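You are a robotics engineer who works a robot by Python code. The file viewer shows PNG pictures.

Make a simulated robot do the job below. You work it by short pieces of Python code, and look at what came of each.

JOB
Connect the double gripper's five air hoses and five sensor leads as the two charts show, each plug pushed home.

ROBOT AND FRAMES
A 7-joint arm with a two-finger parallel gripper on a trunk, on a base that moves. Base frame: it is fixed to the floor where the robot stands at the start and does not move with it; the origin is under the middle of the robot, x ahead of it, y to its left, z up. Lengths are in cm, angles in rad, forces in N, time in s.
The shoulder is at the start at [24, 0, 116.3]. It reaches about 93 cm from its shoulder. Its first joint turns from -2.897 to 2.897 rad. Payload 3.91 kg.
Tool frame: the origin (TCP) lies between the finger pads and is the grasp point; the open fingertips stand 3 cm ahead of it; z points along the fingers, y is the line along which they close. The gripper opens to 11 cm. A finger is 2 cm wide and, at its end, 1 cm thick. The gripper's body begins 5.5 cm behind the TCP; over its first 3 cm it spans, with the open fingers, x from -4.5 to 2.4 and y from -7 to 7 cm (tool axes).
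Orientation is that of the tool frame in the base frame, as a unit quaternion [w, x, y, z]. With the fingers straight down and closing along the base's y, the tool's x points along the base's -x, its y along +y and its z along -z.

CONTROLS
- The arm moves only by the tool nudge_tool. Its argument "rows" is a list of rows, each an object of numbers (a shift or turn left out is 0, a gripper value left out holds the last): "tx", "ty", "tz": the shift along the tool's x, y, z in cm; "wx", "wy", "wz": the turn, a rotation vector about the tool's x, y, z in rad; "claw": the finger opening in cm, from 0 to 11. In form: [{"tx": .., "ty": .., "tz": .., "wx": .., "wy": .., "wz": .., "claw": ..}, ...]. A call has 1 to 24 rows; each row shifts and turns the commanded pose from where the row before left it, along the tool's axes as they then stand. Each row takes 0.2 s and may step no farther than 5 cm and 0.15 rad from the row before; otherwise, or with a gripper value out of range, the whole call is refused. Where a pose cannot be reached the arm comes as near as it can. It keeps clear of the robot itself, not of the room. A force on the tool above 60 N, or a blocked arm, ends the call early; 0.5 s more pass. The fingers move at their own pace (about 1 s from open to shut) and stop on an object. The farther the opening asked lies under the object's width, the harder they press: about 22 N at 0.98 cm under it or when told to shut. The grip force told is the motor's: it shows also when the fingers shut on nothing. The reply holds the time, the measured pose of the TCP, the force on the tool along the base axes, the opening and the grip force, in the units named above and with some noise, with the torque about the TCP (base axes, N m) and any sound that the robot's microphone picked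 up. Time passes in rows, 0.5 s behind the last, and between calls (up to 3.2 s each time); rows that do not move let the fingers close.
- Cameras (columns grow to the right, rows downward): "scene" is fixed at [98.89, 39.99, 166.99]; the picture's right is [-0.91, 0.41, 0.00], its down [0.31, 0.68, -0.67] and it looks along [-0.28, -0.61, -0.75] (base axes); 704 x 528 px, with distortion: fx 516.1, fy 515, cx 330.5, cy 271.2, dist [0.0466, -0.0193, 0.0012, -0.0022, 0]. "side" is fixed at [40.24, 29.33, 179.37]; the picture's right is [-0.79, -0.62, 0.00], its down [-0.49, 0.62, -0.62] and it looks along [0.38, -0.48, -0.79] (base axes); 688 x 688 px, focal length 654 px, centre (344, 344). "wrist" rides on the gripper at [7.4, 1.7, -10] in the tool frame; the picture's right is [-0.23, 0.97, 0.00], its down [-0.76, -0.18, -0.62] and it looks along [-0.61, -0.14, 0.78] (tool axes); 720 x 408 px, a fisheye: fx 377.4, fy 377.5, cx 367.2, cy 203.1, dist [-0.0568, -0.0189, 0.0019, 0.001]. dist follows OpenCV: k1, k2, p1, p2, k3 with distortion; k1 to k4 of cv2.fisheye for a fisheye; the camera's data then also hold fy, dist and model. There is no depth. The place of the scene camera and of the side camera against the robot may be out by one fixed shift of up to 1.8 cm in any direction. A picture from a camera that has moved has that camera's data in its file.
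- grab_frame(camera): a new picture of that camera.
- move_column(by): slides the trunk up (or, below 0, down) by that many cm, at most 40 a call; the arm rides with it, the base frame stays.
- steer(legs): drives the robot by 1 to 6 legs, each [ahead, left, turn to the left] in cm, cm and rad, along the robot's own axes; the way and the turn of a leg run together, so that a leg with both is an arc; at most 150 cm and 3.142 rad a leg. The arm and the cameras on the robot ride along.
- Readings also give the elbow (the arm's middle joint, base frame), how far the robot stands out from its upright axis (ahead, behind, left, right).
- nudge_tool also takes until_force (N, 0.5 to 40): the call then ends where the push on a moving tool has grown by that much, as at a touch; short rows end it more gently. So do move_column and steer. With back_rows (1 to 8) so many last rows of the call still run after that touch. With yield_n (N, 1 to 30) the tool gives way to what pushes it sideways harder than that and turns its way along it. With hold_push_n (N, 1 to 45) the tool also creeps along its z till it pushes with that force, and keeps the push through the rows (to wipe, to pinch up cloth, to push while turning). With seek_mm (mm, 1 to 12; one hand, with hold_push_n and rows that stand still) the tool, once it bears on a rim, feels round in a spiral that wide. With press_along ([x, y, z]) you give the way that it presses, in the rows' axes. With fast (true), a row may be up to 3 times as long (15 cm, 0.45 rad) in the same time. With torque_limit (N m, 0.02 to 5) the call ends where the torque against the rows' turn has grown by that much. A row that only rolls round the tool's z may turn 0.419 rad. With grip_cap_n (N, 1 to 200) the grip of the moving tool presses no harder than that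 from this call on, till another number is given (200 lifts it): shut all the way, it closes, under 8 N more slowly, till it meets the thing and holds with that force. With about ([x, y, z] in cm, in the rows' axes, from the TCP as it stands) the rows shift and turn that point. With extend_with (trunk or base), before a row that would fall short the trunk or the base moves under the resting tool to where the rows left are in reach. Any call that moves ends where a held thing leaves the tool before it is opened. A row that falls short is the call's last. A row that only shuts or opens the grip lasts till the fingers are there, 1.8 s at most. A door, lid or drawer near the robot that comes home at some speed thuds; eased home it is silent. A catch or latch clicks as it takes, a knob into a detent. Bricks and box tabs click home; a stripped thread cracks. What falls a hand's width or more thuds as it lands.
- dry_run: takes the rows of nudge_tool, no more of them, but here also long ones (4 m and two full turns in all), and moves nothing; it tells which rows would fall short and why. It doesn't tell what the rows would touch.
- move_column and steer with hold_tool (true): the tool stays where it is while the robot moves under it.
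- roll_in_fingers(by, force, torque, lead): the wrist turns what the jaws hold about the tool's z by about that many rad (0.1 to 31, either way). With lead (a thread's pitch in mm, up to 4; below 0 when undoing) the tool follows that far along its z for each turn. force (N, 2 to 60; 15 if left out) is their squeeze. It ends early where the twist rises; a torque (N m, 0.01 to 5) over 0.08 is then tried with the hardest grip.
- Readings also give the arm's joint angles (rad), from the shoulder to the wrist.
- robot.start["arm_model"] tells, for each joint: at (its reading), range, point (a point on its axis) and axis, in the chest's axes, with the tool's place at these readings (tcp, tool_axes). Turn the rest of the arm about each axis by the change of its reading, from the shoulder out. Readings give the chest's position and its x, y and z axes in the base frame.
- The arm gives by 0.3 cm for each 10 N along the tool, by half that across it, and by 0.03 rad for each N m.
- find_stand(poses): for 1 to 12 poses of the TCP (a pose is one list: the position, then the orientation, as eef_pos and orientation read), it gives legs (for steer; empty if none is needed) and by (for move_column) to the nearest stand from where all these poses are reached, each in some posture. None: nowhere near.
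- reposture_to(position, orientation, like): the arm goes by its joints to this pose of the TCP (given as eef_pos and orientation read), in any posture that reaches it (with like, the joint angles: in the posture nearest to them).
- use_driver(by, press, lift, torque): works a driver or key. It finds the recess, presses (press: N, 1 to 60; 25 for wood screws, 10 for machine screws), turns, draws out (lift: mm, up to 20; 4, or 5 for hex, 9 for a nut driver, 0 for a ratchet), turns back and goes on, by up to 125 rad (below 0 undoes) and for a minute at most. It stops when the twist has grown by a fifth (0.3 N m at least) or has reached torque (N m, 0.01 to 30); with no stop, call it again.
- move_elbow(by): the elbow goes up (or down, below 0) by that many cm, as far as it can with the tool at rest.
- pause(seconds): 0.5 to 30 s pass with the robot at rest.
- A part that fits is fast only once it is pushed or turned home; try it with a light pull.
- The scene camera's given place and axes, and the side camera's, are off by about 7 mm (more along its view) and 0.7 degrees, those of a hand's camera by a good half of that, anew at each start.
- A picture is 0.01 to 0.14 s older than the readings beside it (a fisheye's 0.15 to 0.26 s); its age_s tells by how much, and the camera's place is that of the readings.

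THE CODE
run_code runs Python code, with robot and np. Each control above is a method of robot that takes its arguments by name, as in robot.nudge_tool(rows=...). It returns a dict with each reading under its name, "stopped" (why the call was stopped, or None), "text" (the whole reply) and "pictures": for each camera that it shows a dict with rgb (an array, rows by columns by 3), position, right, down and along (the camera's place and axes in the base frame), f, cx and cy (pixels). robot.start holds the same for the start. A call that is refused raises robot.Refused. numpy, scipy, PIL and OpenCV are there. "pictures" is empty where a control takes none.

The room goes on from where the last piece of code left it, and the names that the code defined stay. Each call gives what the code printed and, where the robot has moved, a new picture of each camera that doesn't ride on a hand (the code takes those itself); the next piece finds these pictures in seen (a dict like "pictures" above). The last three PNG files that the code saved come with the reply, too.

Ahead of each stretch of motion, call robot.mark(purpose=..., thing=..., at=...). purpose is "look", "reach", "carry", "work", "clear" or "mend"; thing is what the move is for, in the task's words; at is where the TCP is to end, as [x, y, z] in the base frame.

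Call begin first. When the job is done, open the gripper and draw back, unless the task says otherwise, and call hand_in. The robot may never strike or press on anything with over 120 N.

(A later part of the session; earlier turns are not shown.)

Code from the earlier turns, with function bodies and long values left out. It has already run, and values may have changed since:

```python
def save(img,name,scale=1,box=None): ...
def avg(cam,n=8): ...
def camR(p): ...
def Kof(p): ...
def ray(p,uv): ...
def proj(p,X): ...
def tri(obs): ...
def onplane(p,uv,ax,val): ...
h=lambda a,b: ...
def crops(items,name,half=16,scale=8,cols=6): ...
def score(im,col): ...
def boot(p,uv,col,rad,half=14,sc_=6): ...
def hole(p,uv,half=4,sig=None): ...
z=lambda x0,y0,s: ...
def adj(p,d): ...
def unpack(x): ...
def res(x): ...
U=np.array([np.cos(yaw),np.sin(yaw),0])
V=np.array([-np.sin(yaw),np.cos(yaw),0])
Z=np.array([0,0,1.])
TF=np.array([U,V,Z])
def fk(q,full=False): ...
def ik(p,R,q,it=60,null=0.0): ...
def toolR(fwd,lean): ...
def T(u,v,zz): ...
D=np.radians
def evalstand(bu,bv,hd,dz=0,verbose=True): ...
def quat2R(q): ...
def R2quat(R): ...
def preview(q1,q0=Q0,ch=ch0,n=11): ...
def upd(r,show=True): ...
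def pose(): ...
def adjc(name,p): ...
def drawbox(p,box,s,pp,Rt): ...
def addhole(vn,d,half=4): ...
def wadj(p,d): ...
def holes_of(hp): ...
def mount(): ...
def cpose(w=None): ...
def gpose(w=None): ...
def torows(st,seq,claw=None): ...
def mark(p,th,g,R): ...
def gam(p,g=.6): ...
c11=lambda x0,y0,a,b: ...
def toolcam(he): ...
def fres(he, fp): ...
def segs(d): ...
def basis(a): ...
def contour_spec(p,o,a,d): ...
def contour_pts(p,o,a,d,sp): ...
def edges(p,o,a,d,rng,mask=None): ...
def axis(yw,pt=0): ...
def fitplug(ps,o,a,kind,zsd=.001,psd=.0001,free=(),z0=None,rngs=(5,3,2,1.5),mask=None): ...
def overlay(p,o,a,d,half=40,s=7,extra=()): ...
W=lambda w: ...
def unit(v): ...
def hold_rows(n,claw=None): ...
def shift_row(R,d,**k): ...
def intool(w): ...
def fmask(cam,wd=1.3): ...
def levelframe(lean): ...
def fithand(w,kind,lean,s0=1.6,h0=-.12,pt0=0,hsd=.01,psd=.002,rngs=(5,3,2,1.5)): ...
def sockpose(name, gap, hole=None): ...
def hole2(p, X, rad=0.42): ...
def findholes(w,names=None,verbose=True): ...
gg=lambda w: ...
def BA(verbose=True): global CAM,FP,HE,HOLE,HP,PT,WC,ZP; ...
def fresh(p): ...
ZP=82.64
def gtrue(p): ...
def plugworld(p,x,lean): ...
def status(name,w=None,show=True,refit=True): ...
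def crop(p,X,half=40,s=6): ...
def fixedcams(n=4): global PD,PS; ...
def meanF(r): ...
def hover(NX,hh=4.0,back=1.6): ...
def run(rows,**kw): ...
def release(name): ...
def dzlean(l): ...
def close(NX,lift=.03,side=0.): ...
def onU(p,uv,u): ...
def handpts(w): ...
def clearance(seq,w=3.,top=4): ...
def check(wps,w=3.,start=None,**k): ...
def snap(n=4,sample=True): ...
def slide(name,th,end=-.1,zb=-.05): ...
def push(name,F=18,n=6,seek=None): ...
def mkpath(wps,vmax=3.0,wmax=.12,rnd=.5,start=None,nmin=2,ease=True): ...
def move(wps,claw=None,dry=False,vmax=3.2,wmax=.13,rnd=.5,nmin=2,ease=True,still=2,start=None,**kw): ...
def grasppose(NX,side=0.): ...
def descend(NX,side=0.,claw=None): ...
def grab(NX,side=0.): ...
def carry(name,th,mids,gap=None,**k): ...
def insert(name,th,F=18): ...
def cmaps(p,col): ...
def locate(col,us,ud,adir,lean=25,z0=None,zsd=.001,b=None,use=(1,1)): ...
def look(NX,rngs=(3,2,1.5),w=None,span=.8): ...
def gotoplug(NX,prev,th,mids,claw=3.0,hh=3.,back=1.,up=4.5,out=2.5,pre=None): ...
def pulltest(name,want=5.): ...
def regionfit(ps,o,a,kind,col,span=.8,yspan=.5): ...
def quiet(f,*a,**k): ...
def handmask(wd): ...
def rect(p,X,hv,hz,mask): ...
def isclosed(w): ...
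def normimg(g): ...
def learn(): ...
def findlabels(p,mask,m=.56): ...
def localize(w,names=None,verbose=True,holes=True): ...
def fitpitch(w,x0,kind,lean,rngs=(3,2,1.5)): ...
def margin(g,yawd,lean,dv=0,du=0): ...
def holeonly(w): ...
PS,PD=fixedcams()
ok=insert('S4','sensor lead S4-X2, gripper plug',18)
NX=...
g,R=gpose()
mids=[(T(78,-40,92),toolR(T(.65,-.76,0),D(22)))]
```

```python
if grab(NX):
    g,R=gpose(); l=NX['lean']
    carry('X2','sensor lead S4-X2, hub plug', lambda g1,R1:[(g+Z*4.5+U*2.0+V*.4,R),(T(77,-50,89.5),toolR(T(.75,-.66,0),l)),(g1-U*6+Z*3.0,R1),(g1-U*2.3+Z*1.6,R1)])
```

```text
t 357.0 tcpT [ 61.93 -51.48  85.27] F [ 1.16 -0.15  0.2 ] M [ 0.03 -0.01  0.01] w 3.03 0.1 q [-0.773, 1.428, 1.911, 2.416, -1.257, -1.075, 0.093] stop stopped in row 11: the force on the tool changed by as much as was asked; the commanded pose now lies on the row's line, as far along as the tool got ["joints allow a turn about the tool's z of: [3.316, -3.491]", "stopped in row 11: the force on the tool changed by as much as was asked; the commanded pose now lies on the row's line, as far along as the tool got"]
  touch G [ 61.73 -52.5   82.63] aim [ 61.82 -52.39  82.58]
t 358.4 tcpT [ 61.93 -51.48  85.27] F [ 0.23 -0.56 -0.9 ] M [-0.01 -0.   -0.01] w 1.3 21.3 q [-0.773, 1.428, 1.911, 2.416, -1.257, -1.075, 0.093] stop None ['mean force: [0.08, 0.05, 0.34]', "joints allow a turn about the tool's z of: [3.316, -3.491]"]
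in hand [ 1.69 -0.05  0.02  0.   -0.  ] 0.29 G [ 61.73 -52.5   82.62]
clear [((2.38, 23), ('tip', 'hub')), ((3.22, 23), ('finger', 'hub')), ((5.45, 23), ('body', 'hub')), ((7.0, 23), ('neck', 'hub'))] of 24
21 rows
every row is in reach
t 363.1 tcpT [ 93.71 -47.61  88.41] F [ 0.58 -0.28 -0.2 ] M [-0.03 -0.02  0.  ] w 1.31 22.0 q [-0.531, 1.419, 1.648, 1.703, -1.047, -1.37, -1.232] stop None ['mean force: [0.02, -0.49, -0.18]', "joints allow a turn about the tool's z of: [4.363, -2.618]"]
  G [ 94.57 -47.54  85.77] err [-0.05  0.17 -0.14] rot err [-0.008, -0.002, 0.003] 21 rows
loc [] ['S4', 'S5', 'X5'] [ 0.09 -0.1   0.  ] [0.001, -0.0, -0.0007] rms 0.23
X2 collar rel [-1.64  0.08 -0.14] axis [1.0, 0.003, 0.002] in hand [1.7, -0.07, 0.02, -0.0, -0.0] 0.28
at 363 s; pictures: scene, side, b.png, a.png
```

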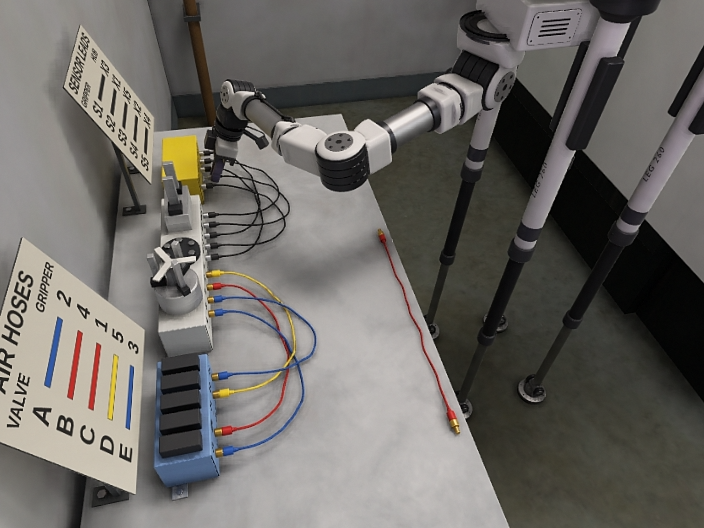

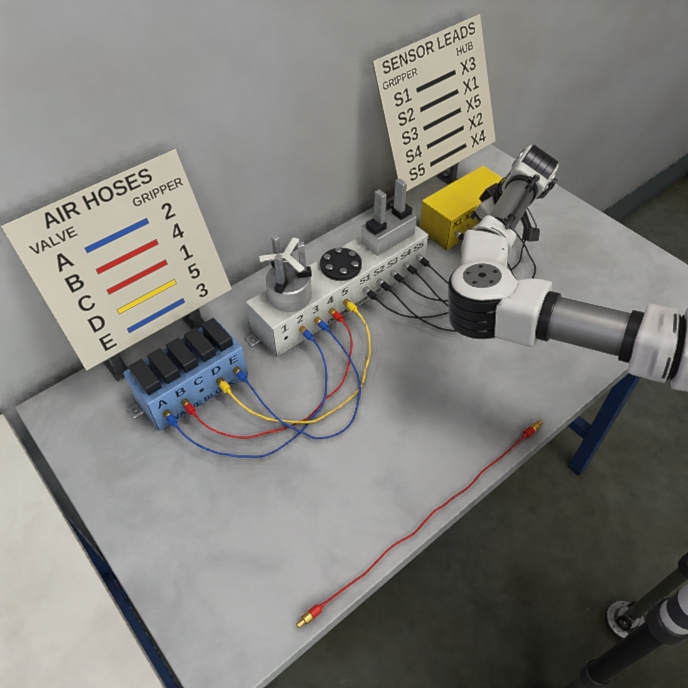

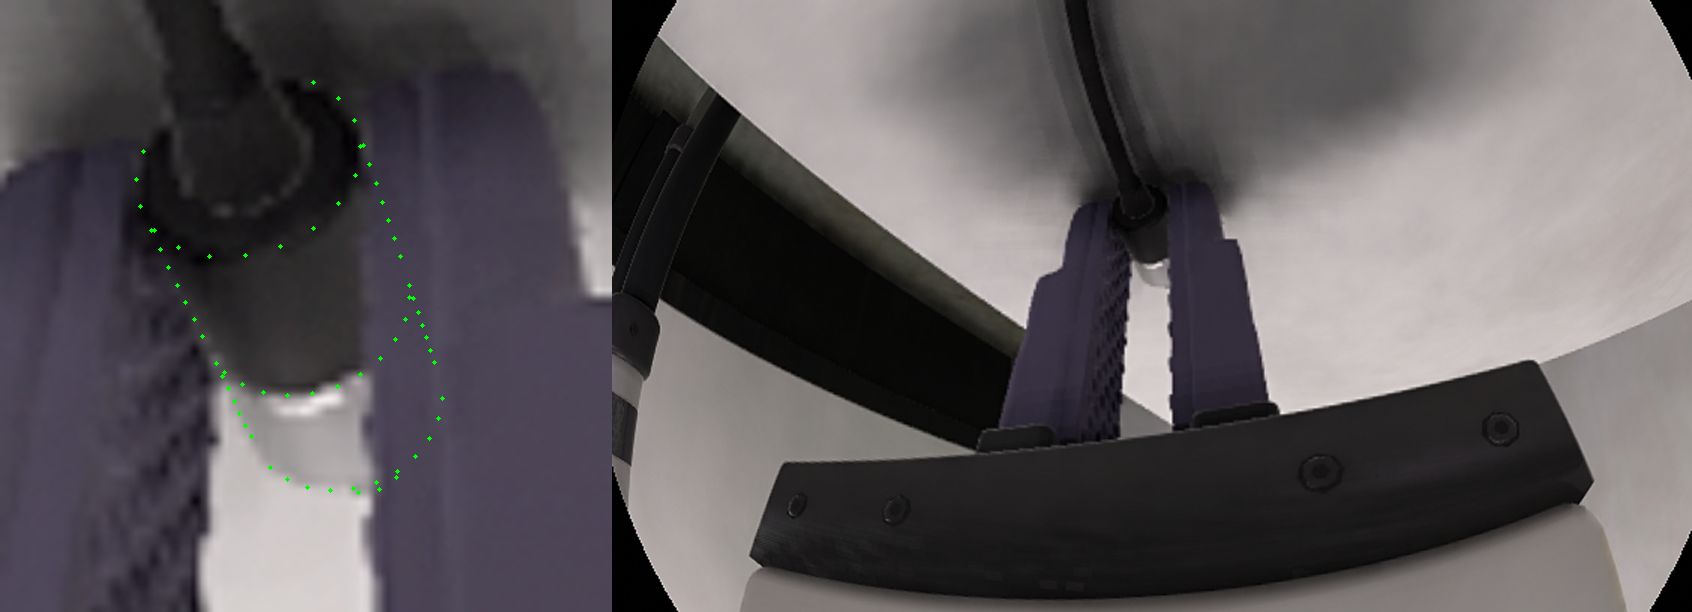

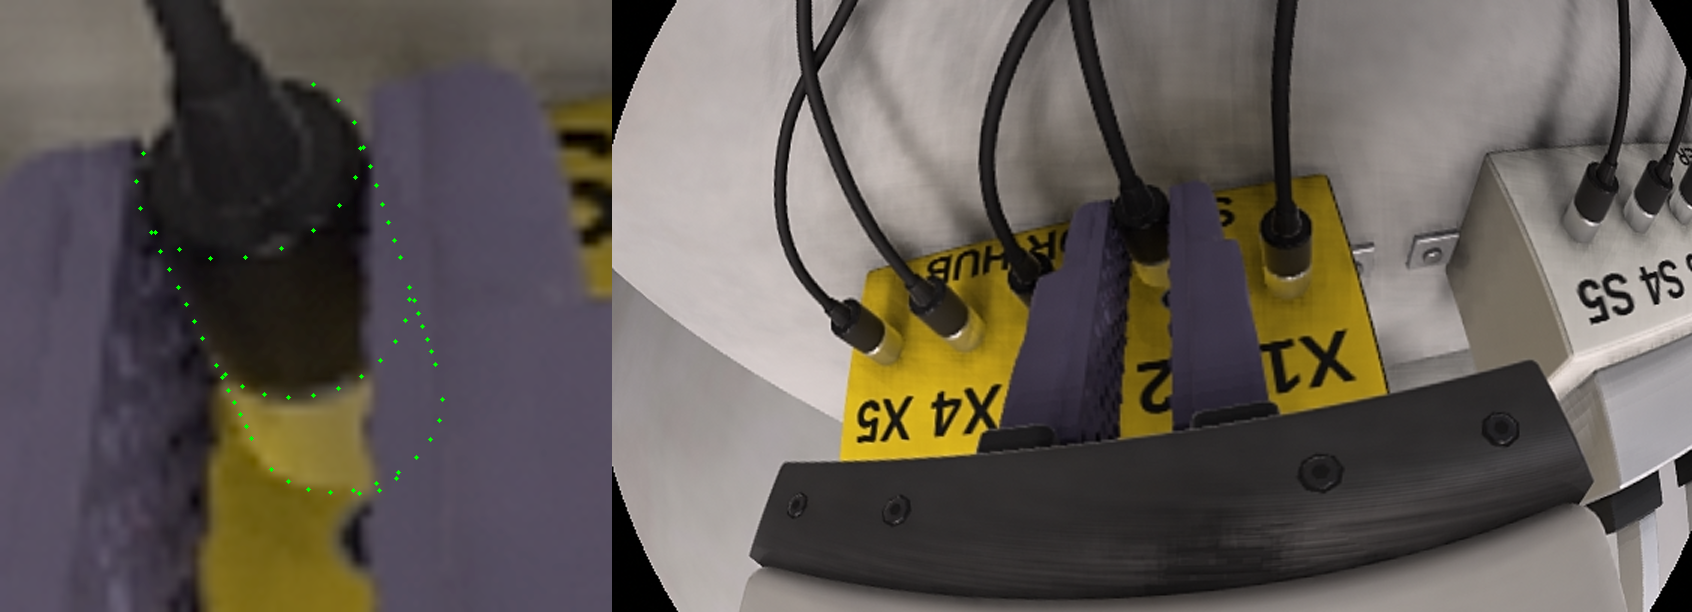

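```python
ok=insert('X2','sensor lead S4-X2, hub plug',18);print(ok)
if ok: NX=locate('red',(451,415),(316,611),(0.0,1),lean=22)
```

```text
t 365.2 tcpT [ 94.92 -47.68  88.51] F [-1.01 -0.54 -0.7 ] M [ 0.   -0.01  0.01] w 1.31 21.6 q [-0.506, 1.419, 1.637, 1.649, -1.059, -1.374, -1.197] stop stopped in row 7: the force on the tool changed by as much as was asked; the commanded pose now lies on the row's line, as far along as the tool got ["joints allow a turn about the tool's z of: [4.363, -3.491]", "stopped in row 7: the force on the tool changed by as much as was asked; the commanded pose now lies on the row's line, as far along as the tool got"]
loc [] ['S4', 'S5', 'X5'] [ 0.04 -0.05  0.08] [-0.0003, -0.0001, -0.0001] rms 0.21
X2 collar rel [-0.46  0.04 -0.04] axis [1.0, 0.003, -0.005] in hand [1.65, -0.07, 0.02, 0.0, -0.0] 0.25
t 366.6 tcpT [ 95.33 -47.76  88.48] F [-16.13   3.32  -1.2 ] M [0.08 0.35 0.1 ] w 1.31 21.9 q [-0.49, 1.417, 1.628, 1.611, -1.079, -1.379, -1.171] stop None ['mean force: [-9.17, 4.33, -0.57]', "joints allow a turn about the tool's z of: [4.189, -3.491]", 'heard: snap']
loc [] ['S4', 'S5', 'X5'] [ 0.15 -0.06 -0.02] [-0.0001, -0.0, -0.0001] rms 0.31
X2 collar rel [ 0.04  0.03 -0.03] axis [1.0, 0.004, -0.02] in hand [1.67, -0.07, 0.02, -0.0, -0.0] 0.27
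t 368.1 tcpT [ 95.27 -47.73  88.42] F [ 4.93 -1.86 -2.2 ] M [-0.02 -0.03 -0.06] w 1.31 22.0 q [-0.504, 1.412, 1.63, 1.639, -1.049, -1.37, -1.185] stop None ['mean force: [4.18, -2.61, -2.53]', "joints allow a turn about the tool's z of: [4.363, -3.491]"]
loc [] ['S4', 'S5', 'X5'] [ 0.   -0.04  0.05] [0.0005, -0.0, -0.0004] rms 0.23
X2 collar rel [ 0.04  0.03 -0.04] axis [1.0, 0.001, 0.002] in hand [1.65, -0.07, 0.02, 0.0, -0.0] 0.26
PULL [ 4.65 -1.62 -2.53] moved [-0.01 -0.   -0.01]
True
region [57.43 26.83 82.64] [-0.  1.  0.] 58.5
at 368 s; pictures: scene, side, a.png, c.png
```

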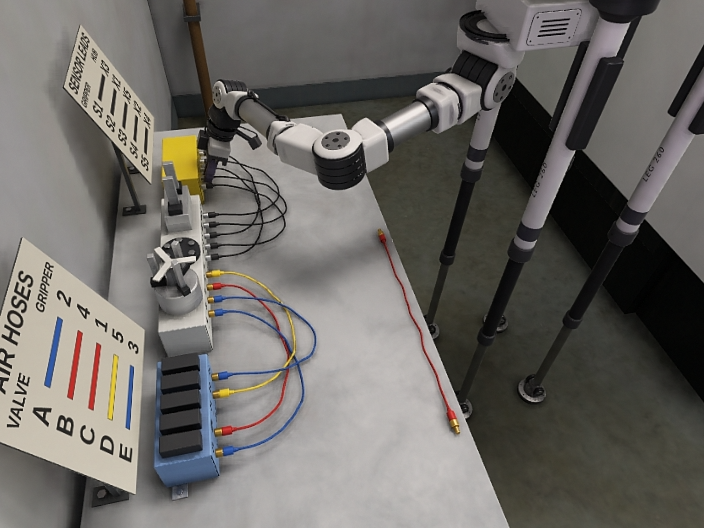

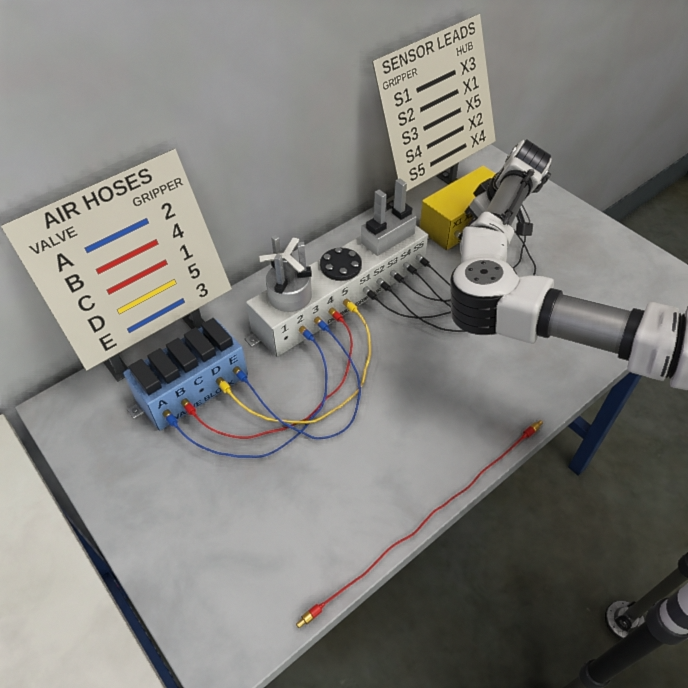

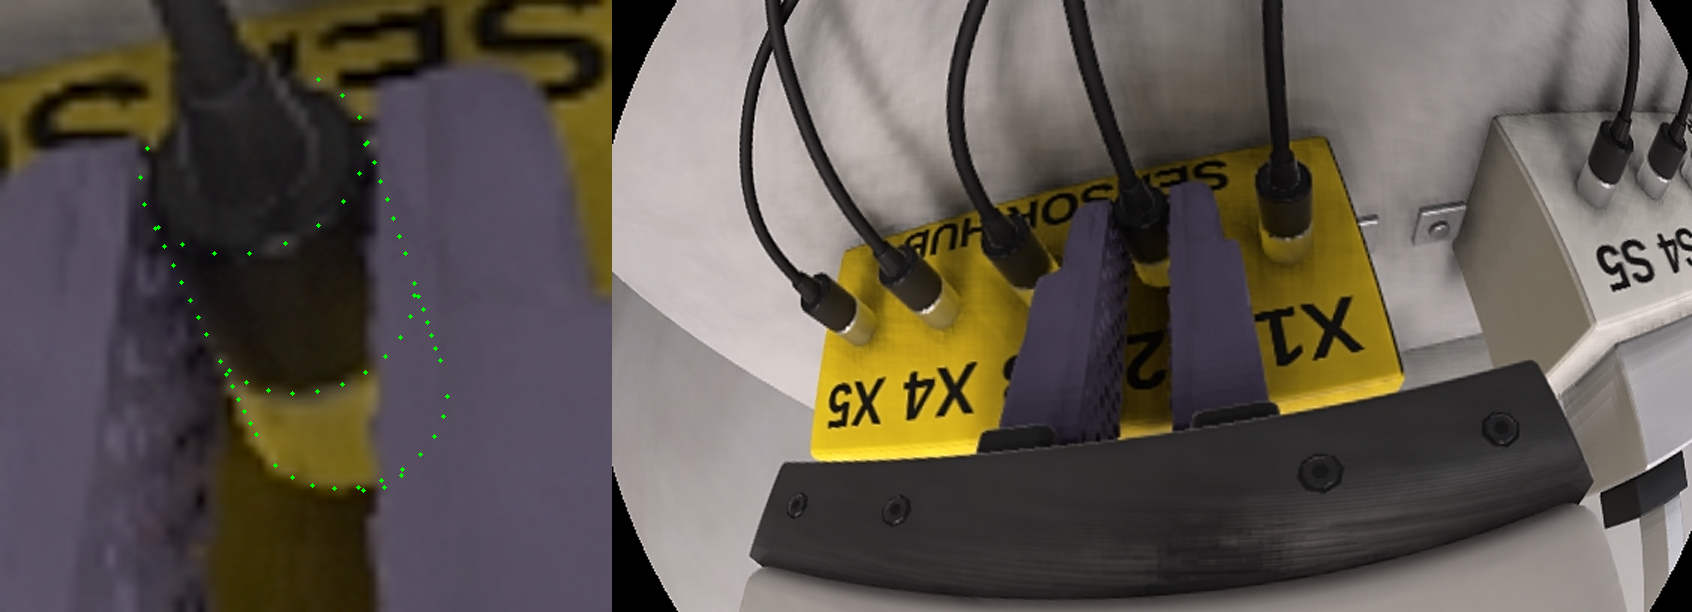

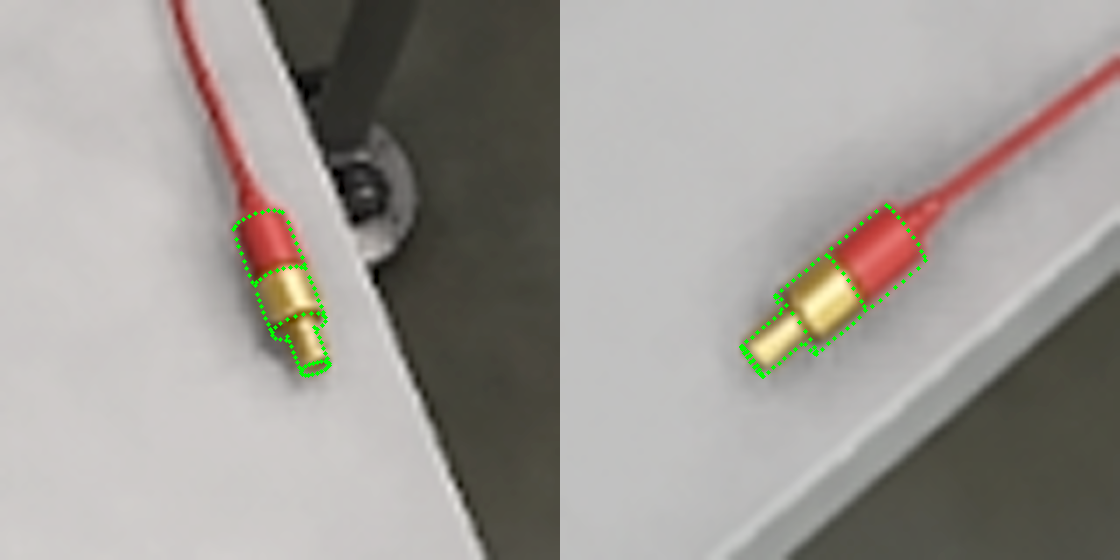

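```python
g,R=gpose();mids=[(T(77,-14,93),toolR(T(1,.9,0),D(22)))]
if move([(g+Z*4.5-U*2.5,R)]+mids+[hover(NX,3,1),grasppose(NX)],dry=True):
    gotoplug(NX,'sensor lead S4-X2, hub plug','red air hose C-1, valve plug',mids)
```

```text
26 rows
every row is in reach
clear [((1.19, 0), ('tip', 'hub')), ((2.04, 0), ('finger', 'hub')), ((5.89, 0), ('body', 'hub')), ((6.98, 0), ('neck', 'hub'))] of 35
26 rows
every row is in reach
t 369.7 tcpT [ 95.3  -47.73  88.43] F [0.25 0.26 0.7 ] M [ 0.02 -0.03 -0.03] w 2.61 0.0 q [-0.503, 1.412, 1.628, 1.634, -1.051, -1.37, -1.182] stop None ['mean force: [-0.5, 0.15, -0.63]', "joints allow a turn about the tool's z of: [4.363, -3.491]"]
t 375.0 tcpT [57.29 23.04 89.  ] F [ 0.46 -1.13  0.9 ] M [-0.01 -0.02  0.  ] w 3.02 0.1 q [-2.039, 1.454, 1.684, 1.768, -1.056, -1.393, -1.358] stop None ["joints allow a turn about the tool's z of: [4.538, -2.618]"]
t 375.7 tcpT [57.26 23.17 88.49] F [ 0.04 -0.2   0.8 ] M [-0.02  0.01  0.01] w 3.02 0.1 q [-2.037, 1.447, 1.689, 1.761, -1.049, -1.386, -1.354] stop None ['mean force: [0.16, 0.25, -0.01]', "joints allow a turn about the tool's z of: [4.538, -2.618]"]
  G [57.29 24.24 85.95] err [-0.14  0.03  0.31] rot err [0.001, 0.002, -0.002] 25 rows
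no landmarks
region [57.36 26.69 82.64] [-0.02  1.    0.  ] 31.8
plug [57.37 26.71 82.64] [-0.01  1.    0.  ] 0.45 moved [-0.06 -0.13 -0.  ]
at 376 s; pictures: scene, side, a.png
```

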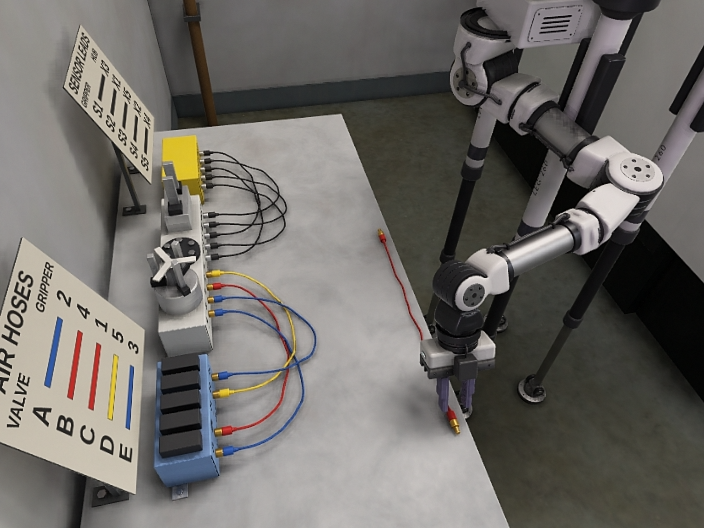

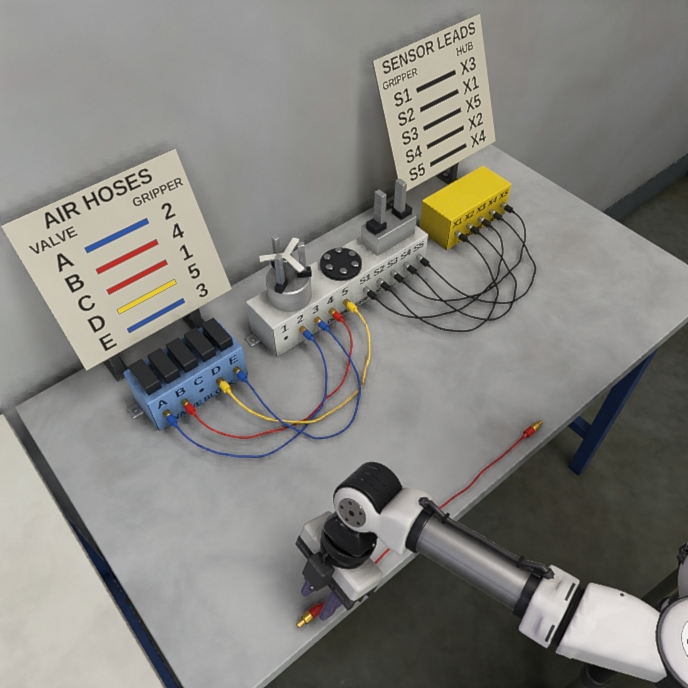

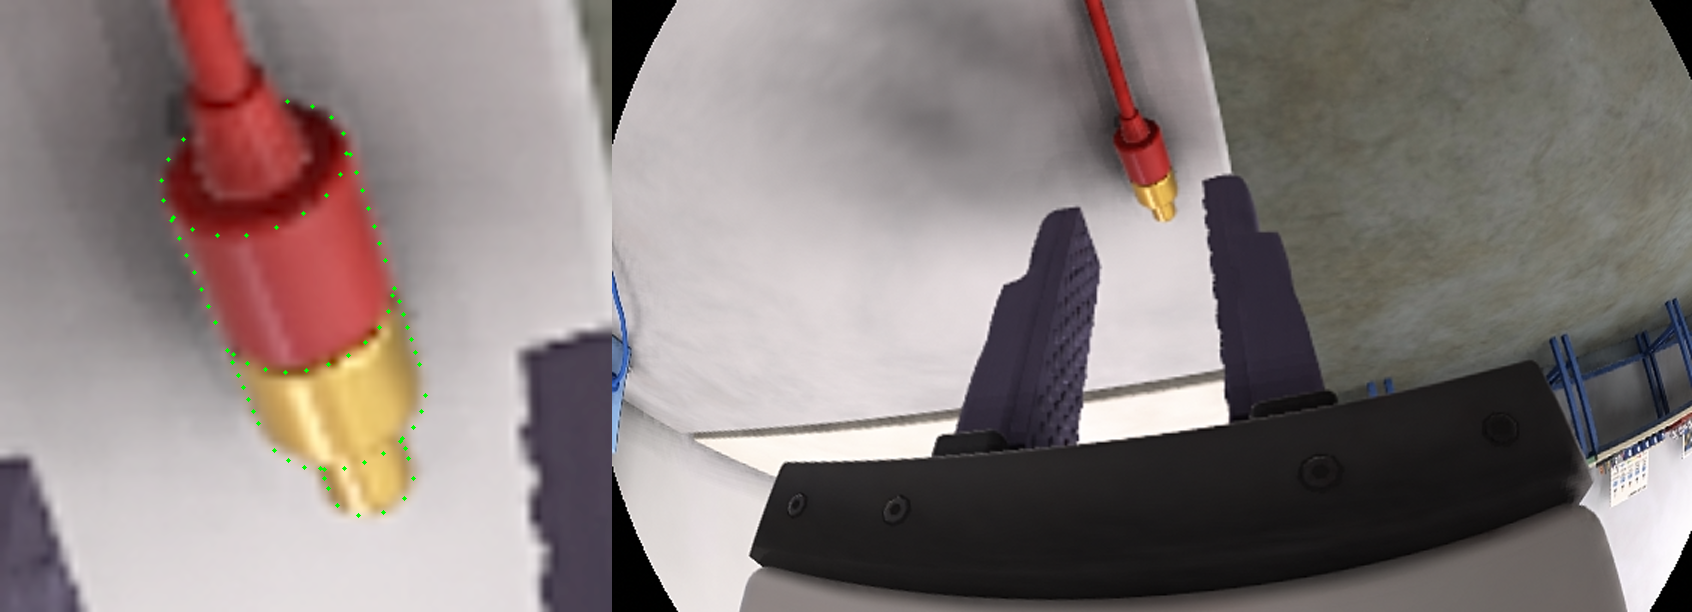

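```python
if grab(NX):
    g,R=gpose(); l=NX['lean']
    carry('C','red air hose C-1, valve plug', lambda g1,R1:[(g+Z*4+U*2.2+V*.5,R),(T(71,24,89.3),toolR(T(.55,.83,0),l)),(g1-U*6+Z*3.0+V*.8,R1),(g1-U*2.3+Z*1.6,R1)])
```

```text
t 378.4 tcpT [57.38 24.08 85.14] F [-0.05  1.12  0.2 ] M [ 0.01 -0.03  0.  ] w 3.02 0.0 q [-2.019, 1.395, 1.723, 1.698, -0.997, -1.349, -1.353] stop stopped in row 11: the force on the tool changed by as much as was asked; the commanded pose now lies on the row's line, as far along as the tool got ["joints allow a turn about the tool's z of: [4.538, -2.443]", "stopped in row 11: the force on the tool changed by as much as was asked; the commanded pose now lies on the row's line, as far along as the tool got"]
  touch G [57.27 25.16 82.6 ] aim [57.39 25.09 82.58]
t 380.0 tcpT [57.41 24.09 85.23] F [0.88 0.2  0.7 ] M [-0.01 -0.   -0.02] w 1.3 21.6 q [-2.016, 1.395, 1.723, 1.696, -0.997, -1.349, -1.354] stop None ['mean force: [0.29, -0.03, 0.29]', "joints allow a turn about the tool's z of: [4.538, -2.443]"]
in hand [ 1.58 -0.03  0.02  0.   -0.  ] 0.34 G [57.46 25.18 82.63]
clear [((2.59, 23), ('tip', 'valve')), ((3.43, 23), ('finger', 'valve')), ((3.59, 23), ('tip', 'coil')), ((4.2, 23), ('body', 'coil'))] of 24
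22 rows
every row is in reach
t 384.9 tcpT [93.28 17.59 88.4 ] F [ 0.22 -0.05  0.5 ] M [ 0.   -0.02  0.  ] w 1.3 22.7 q [-1.161, 1.384, 1.454, 0.768, -1.515, -1.166, 0.436] stop None ['mean force: [0.23, 0.31, -0.04]', "joints allow a turn about the tool's z of: [2.443, -3.316]"]
  G [94.31 17.64 85.86] err [-0.1  -0.19 -0.05] rot err [0.001, 0.001, -0.001] 22 rows
loc ['1'] ['A', '1', '2'] [ 0.26 -0.01 -0.09] [0.0003, -0.0002, -0.0] rms 0.35
C collar rel [-1.85 -0.21 -0.13] axis [1.0, -0.001, -0.001] in hand [1.58, -0.02, 0.02, 0.01, -0.0] 0.2
at 385 s; pictures: scene, side, b.png, a.png
```

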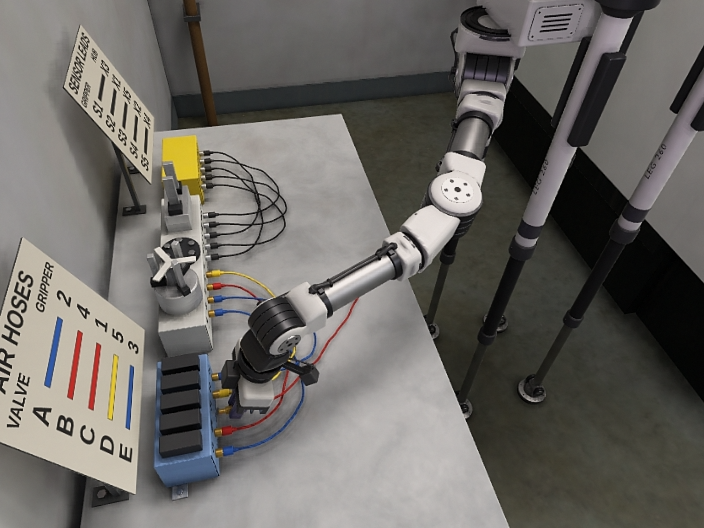

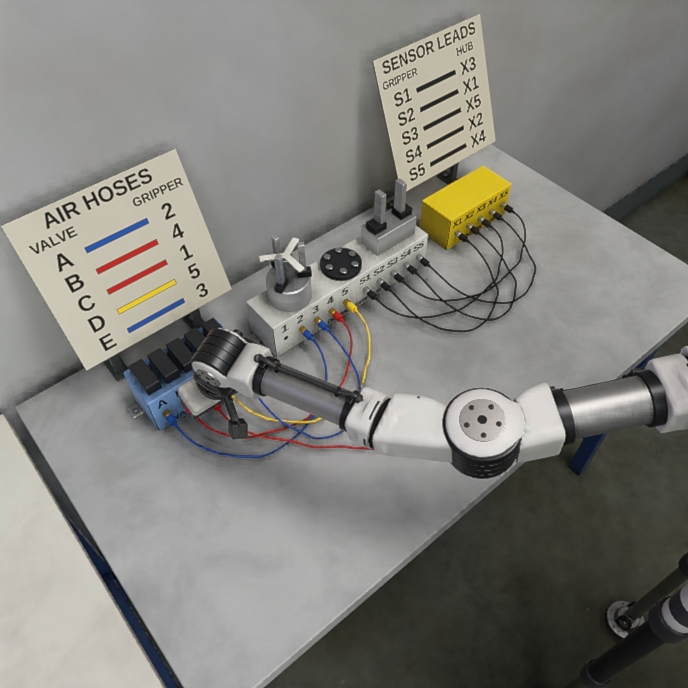

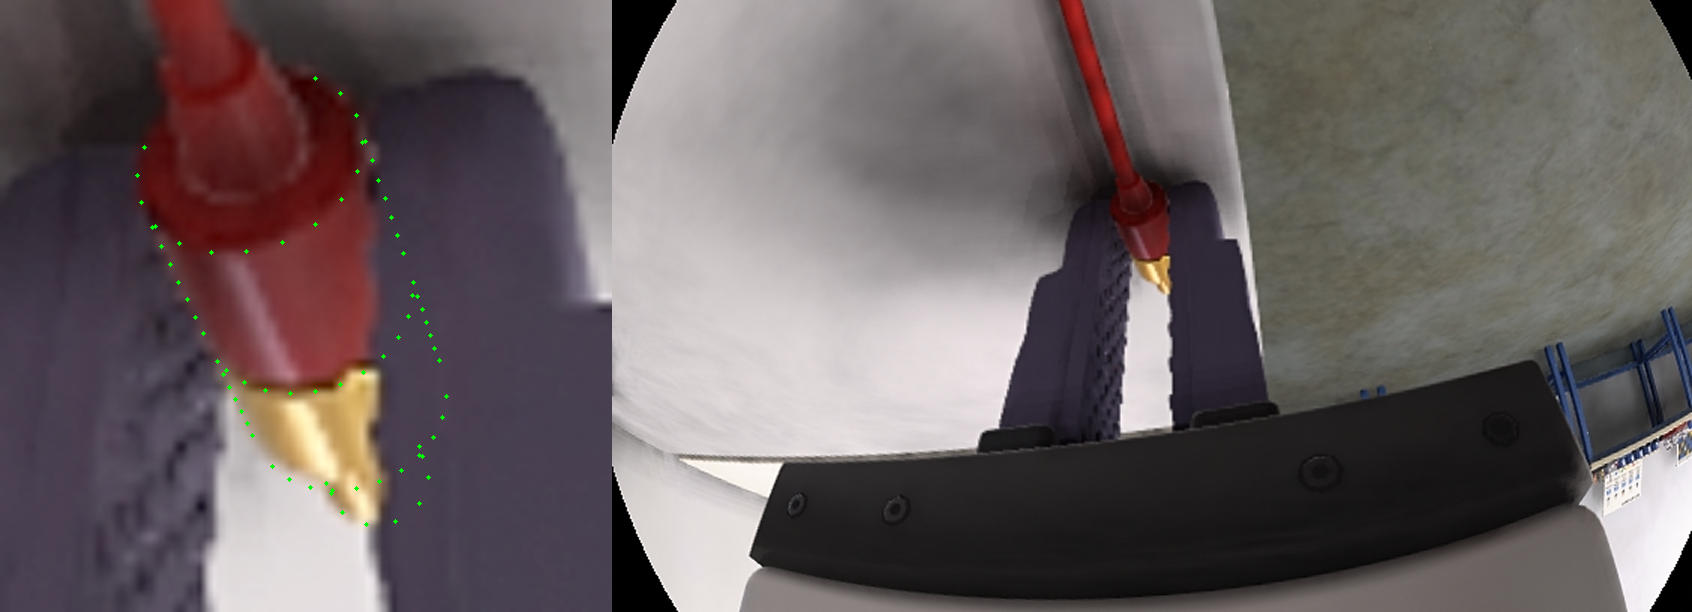

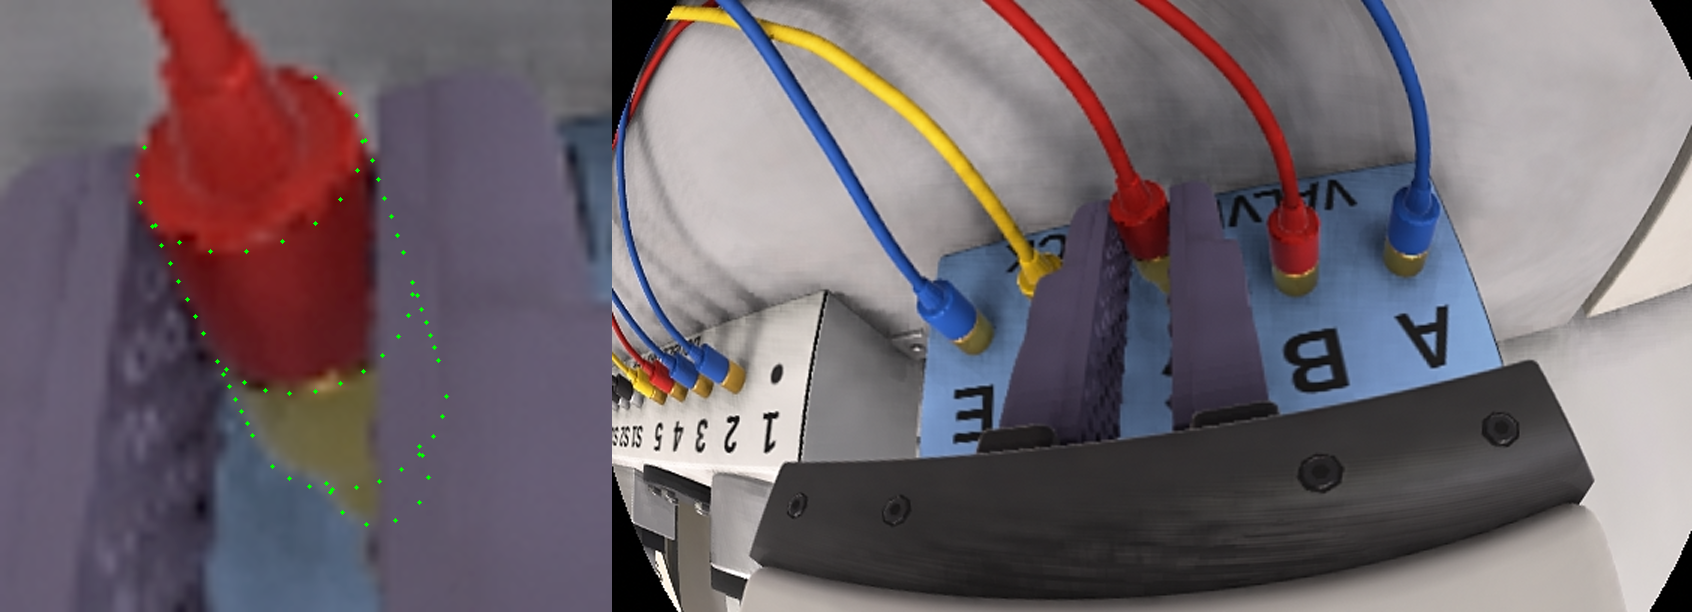

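```python
if move([sockpose('C',-.8)],dry=True):
    ok=insert('C','red air hose C-1, valve plug',20);print(ok)
    fixedcams();save(PS['rgb'],'b.png',5,(290,220,430,360));save(PD['rgb'],'c.png',5,(360,370,540,510))
```

```text
2 rows
every row is in reach
t 387.2 tcpT [94.67 17.73 88.61] F [-5.27 -2.53  0.8 ] M [-0.04  0.14 -0.09] w 1.3 22.0 q [-1.073, 1.393, 1.428, 0.623, -1.532, -1.175, 0.504] stop None ["joints allow a turn about the tool's z of: [2.443, -3.491]"]
loc ['1'] ['A', 'E', '1', '2'] [ 0.24 -0.01 -0.07] [0.0018, -0.0003, -0.0006] rms 0.5
C collar rel [-0.55 -0.03  0.01] axis [1.0, -0.003, -0.007] in hand [1.54, -0.03, 0.02, 0.0, -0.0] 0.28
t 388.7 tcpT [95.32 17.91 88.4 ] F [-18.49  -5.73   0.4 ] M [-0.15  0.38 -0.14] w 1.3 22.4 q [-1.005, 1.401, 1.408, 0.504, -1.543, -1.189, 0.555] stop None ['mean force: [-12.63, -2.11, 0.82]', "joints allow a turn about the tool's z of: [2.443, -3.491]", 'heard: snap']
loc ['1'] ['A', 'E', '1', '2'] [ 0.08 -0.15 -0.07] [0.0014, -0.0003, -0.0007] rms 0.58
C collar rel [ 0.06 -0.01  0.01] axis [1.0, -0.003, -0.019] in hand [1.53, -0.04, 0.02, -0.0, -0.0] 0.26
t 390.1 tcpT [95.26 17.83 88.42] F [ 4.06 -0.72 -0.6 ] M [-0.02 -0.06 -0.04] w 1.3 22.6 q [-1.051, 1.389, 1.408, 0.588, -1.527, -1.169, 0.522] stop None ['mean force: [2.41, -1.01, -0.52]', "joints allow a turn about the tool's z of: [2.443, -3.491]"]
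loc ['1'] ['A', 'B', 'E', '1', '2'] [ 0.25 -0.03  0.03] [0.0008, -0.0005, 0.0004] rms 0.47
C collar rel [ 0.04 -0.01 -0.01] axis [1.0, -0.003, 0.001] in hand [1.5, -0.05, 0.02, -0.01, -0.0] 0.29
t 391.0 tcpT [95.25 17.83 88.4 ] F [ 7.46  0.56 -0.3 ] M [ 0.04 -0.11  0.05] w 1.3 22.1 q [-1.059, 1.388, 1.408, 0.602, -1.524, -1.166, 0.517] stop None ['mean force: [7.07, -0.83, -0.51]', "joints allow a turn about the tool's z of: [2.443, -3.491]"]
loc ['1'] ['A', 'E', '1', '2'] [ 0.15 -0.12 -0.  ] [-0.0001, -0.0003, -0.0006] rms 0.43
C collar rel [ 0.08 -0.01 -0.  ] axis [1.0, -0.003, 0.008] in hand [1.54, -0.05, 0.02, -0.01, -0.0] 0.26
PULL [ 7.08  0.75 -0.51] moved [ 0.02 -0.   -0.01]
True
at 391 s; pictures: scene, side, a.png, b.png, c.png
```

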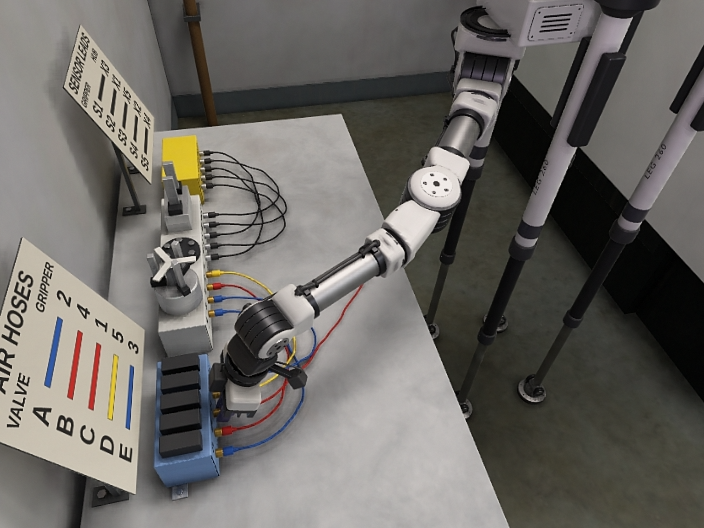

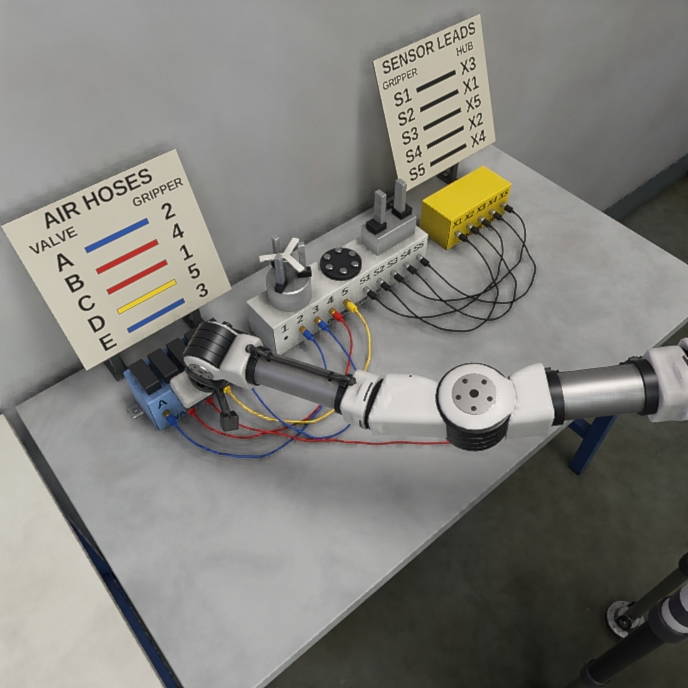

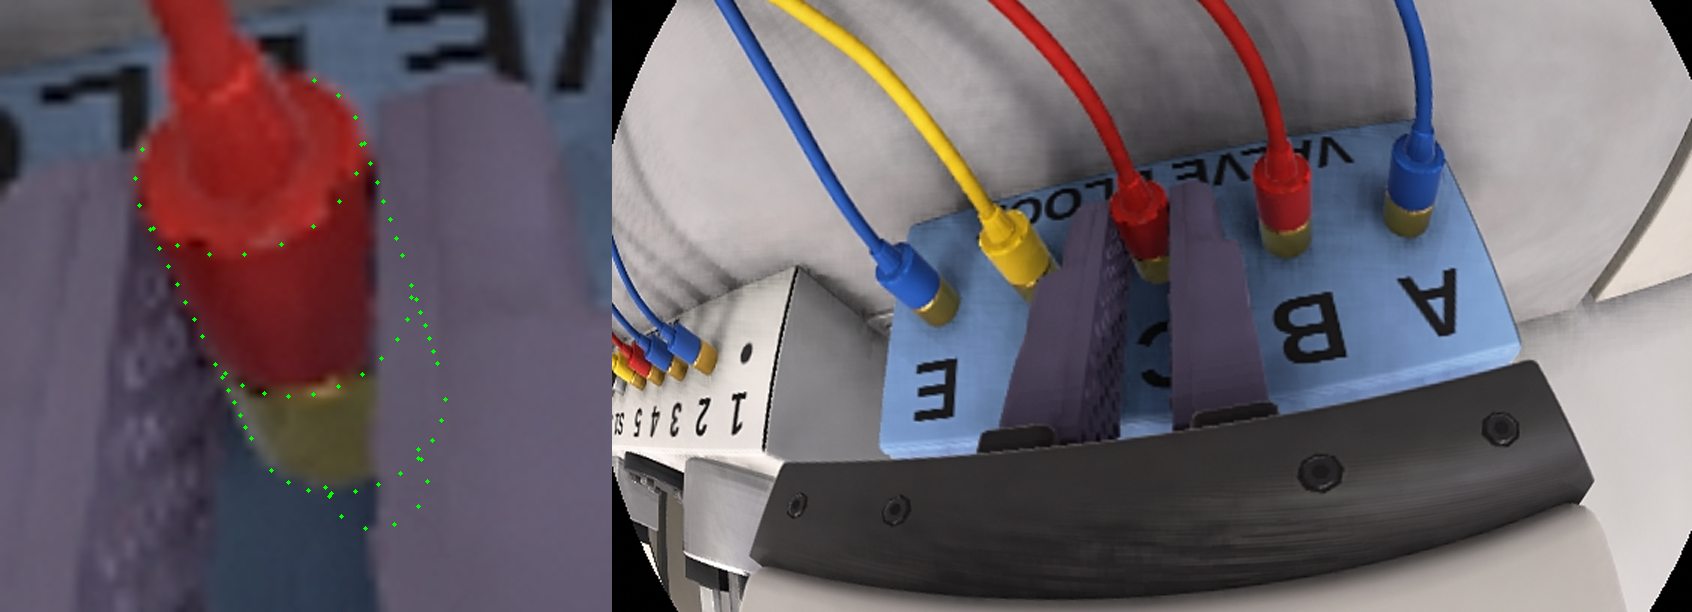

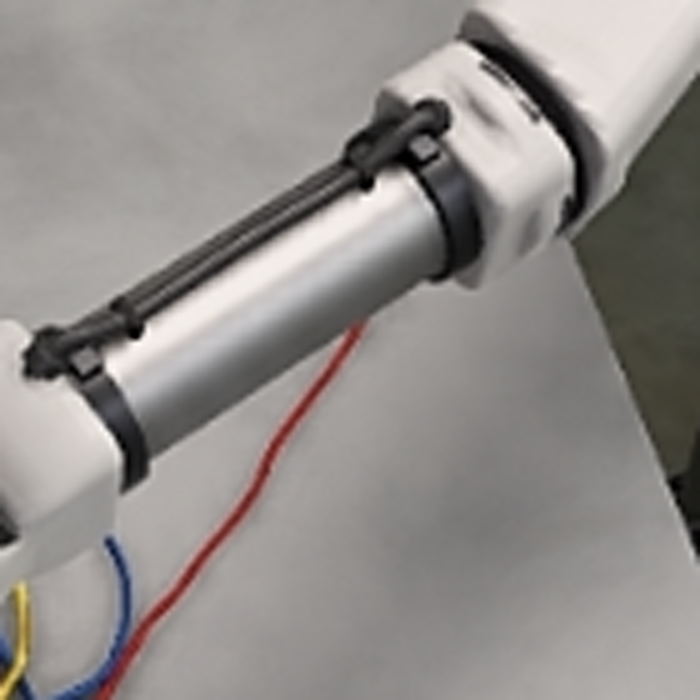

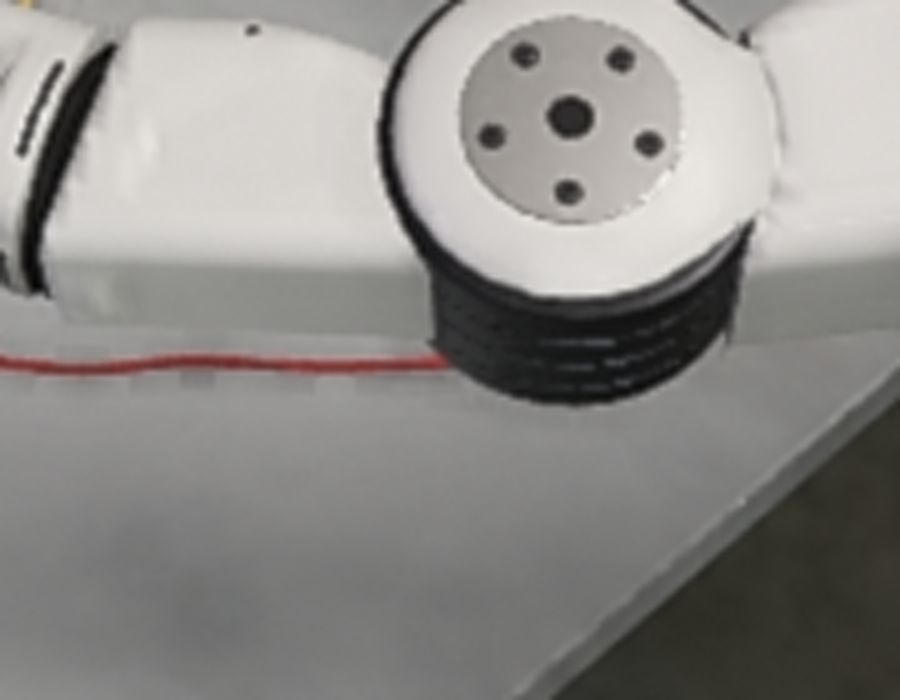

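```python
zc=82.25
for u in [(362,284.4),(345,310),(339,321),(322,343)]: print('S',TF@onplane(PS,u,2,zc))
for u in [(449,442.6),(420,443),(398,442),(378,443.6),(360,442.6)]: print('D',TF@onplane(PD,u,2,zc))
```

```text
S [65.45 -8.41 82.25]
S [70.62 -2.21 82.25]
S [72.45  0.34 82.25]
S [76.88  4.98 82.25]
D [64.7  -9.48 82.25]
D [67.75 -5.67 82.25]
D [70.25 -2.95 82.25]
D [72.17 -0.15 82.25]
D [74.24  2.06 82.25]
at 391 s; pictures: none, as the robot has not moved
```

```python
a=unit(T(-.55,-.83,0));NX=dict(o=T(62.9,-11.9,ZP)+2.03*a,a=a,kind='hose',col='red',lean=D(28))
g,R=gpose();gh,Rh=hover(NX,4.,1.5)
wps=[(g+Z*4.5-U*2.8,R),(T(79,4,92.5),toolR(T(.5,-.87,0),D(25))),(gh+Z*1.6-a*1.2,Rh),(gh,Rh)]
if check(wps,3.)>.5 and move(wps+[grasppose(NX)],dry=True) and move(wps,dry=True):
    release('red air hose C-1, valve plug')
    mark('reach','red air hose C-1, gripper plug',*grasppose(NX))
    r=move(wps,claw=lambda i,n:3. if i>4 else None,vmax=3.6)
    look(NX,span=1.6)
```

```text
clear [((1.25, 0), ('tip', 'valve')), ((2.11, 0), ('finger', 'valve')), ((2.25, 0), ('tip', 'coil')), ((3.11, 0), ('finger', 'coil'))] of 28
23 rows
every row is in reach
22 rows
every row is in reach
t 392.4 tcpT [95.23 17.85 88.4 ] F [ 0.44  0.31 -0.1 ] M [ 0.05  0.   -0.02] w 2.61 0.0 q [-1.058, 1.388, 1.407, 0.597, -1.524, -1.166, 0.518] stop None ['mean force: [0.51, -0.4, 0.03]', "joints allow a turn about the tool's z of: [2.443, -3.491]"]
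t 397.3 tcpT [ 64.12 -10.08  89.45] F [-0.67  0.26 -0.4 ] M [-0.01 -0.04  0.02] w 3.02 0.0 q [-1.745, 1.356, 1.681, 2.007, -1.803, -1.712, 1.847] stop None ['mean force: [0.06, 0.23, -0.14]', "joints allow a turn about the tool's z of: [1.047, -4.712]"]
  G [ 63.35 -11.07  86.95] err [-0.15 -0.08  0.31] rot err [-0.003, 0.005, 0.004] 22 rows
no landmarks
region [ 61.58 -12.77  82.64] [-0.67 -0.74  0.  ] 30.5
plug [ 61.5  -12.87  82.64] [-0.66 -0.75  0.  ] 0.4 moved [-0.28  0.73 -0.  ]
at 397 s; pictures: scene, side, a.png
```

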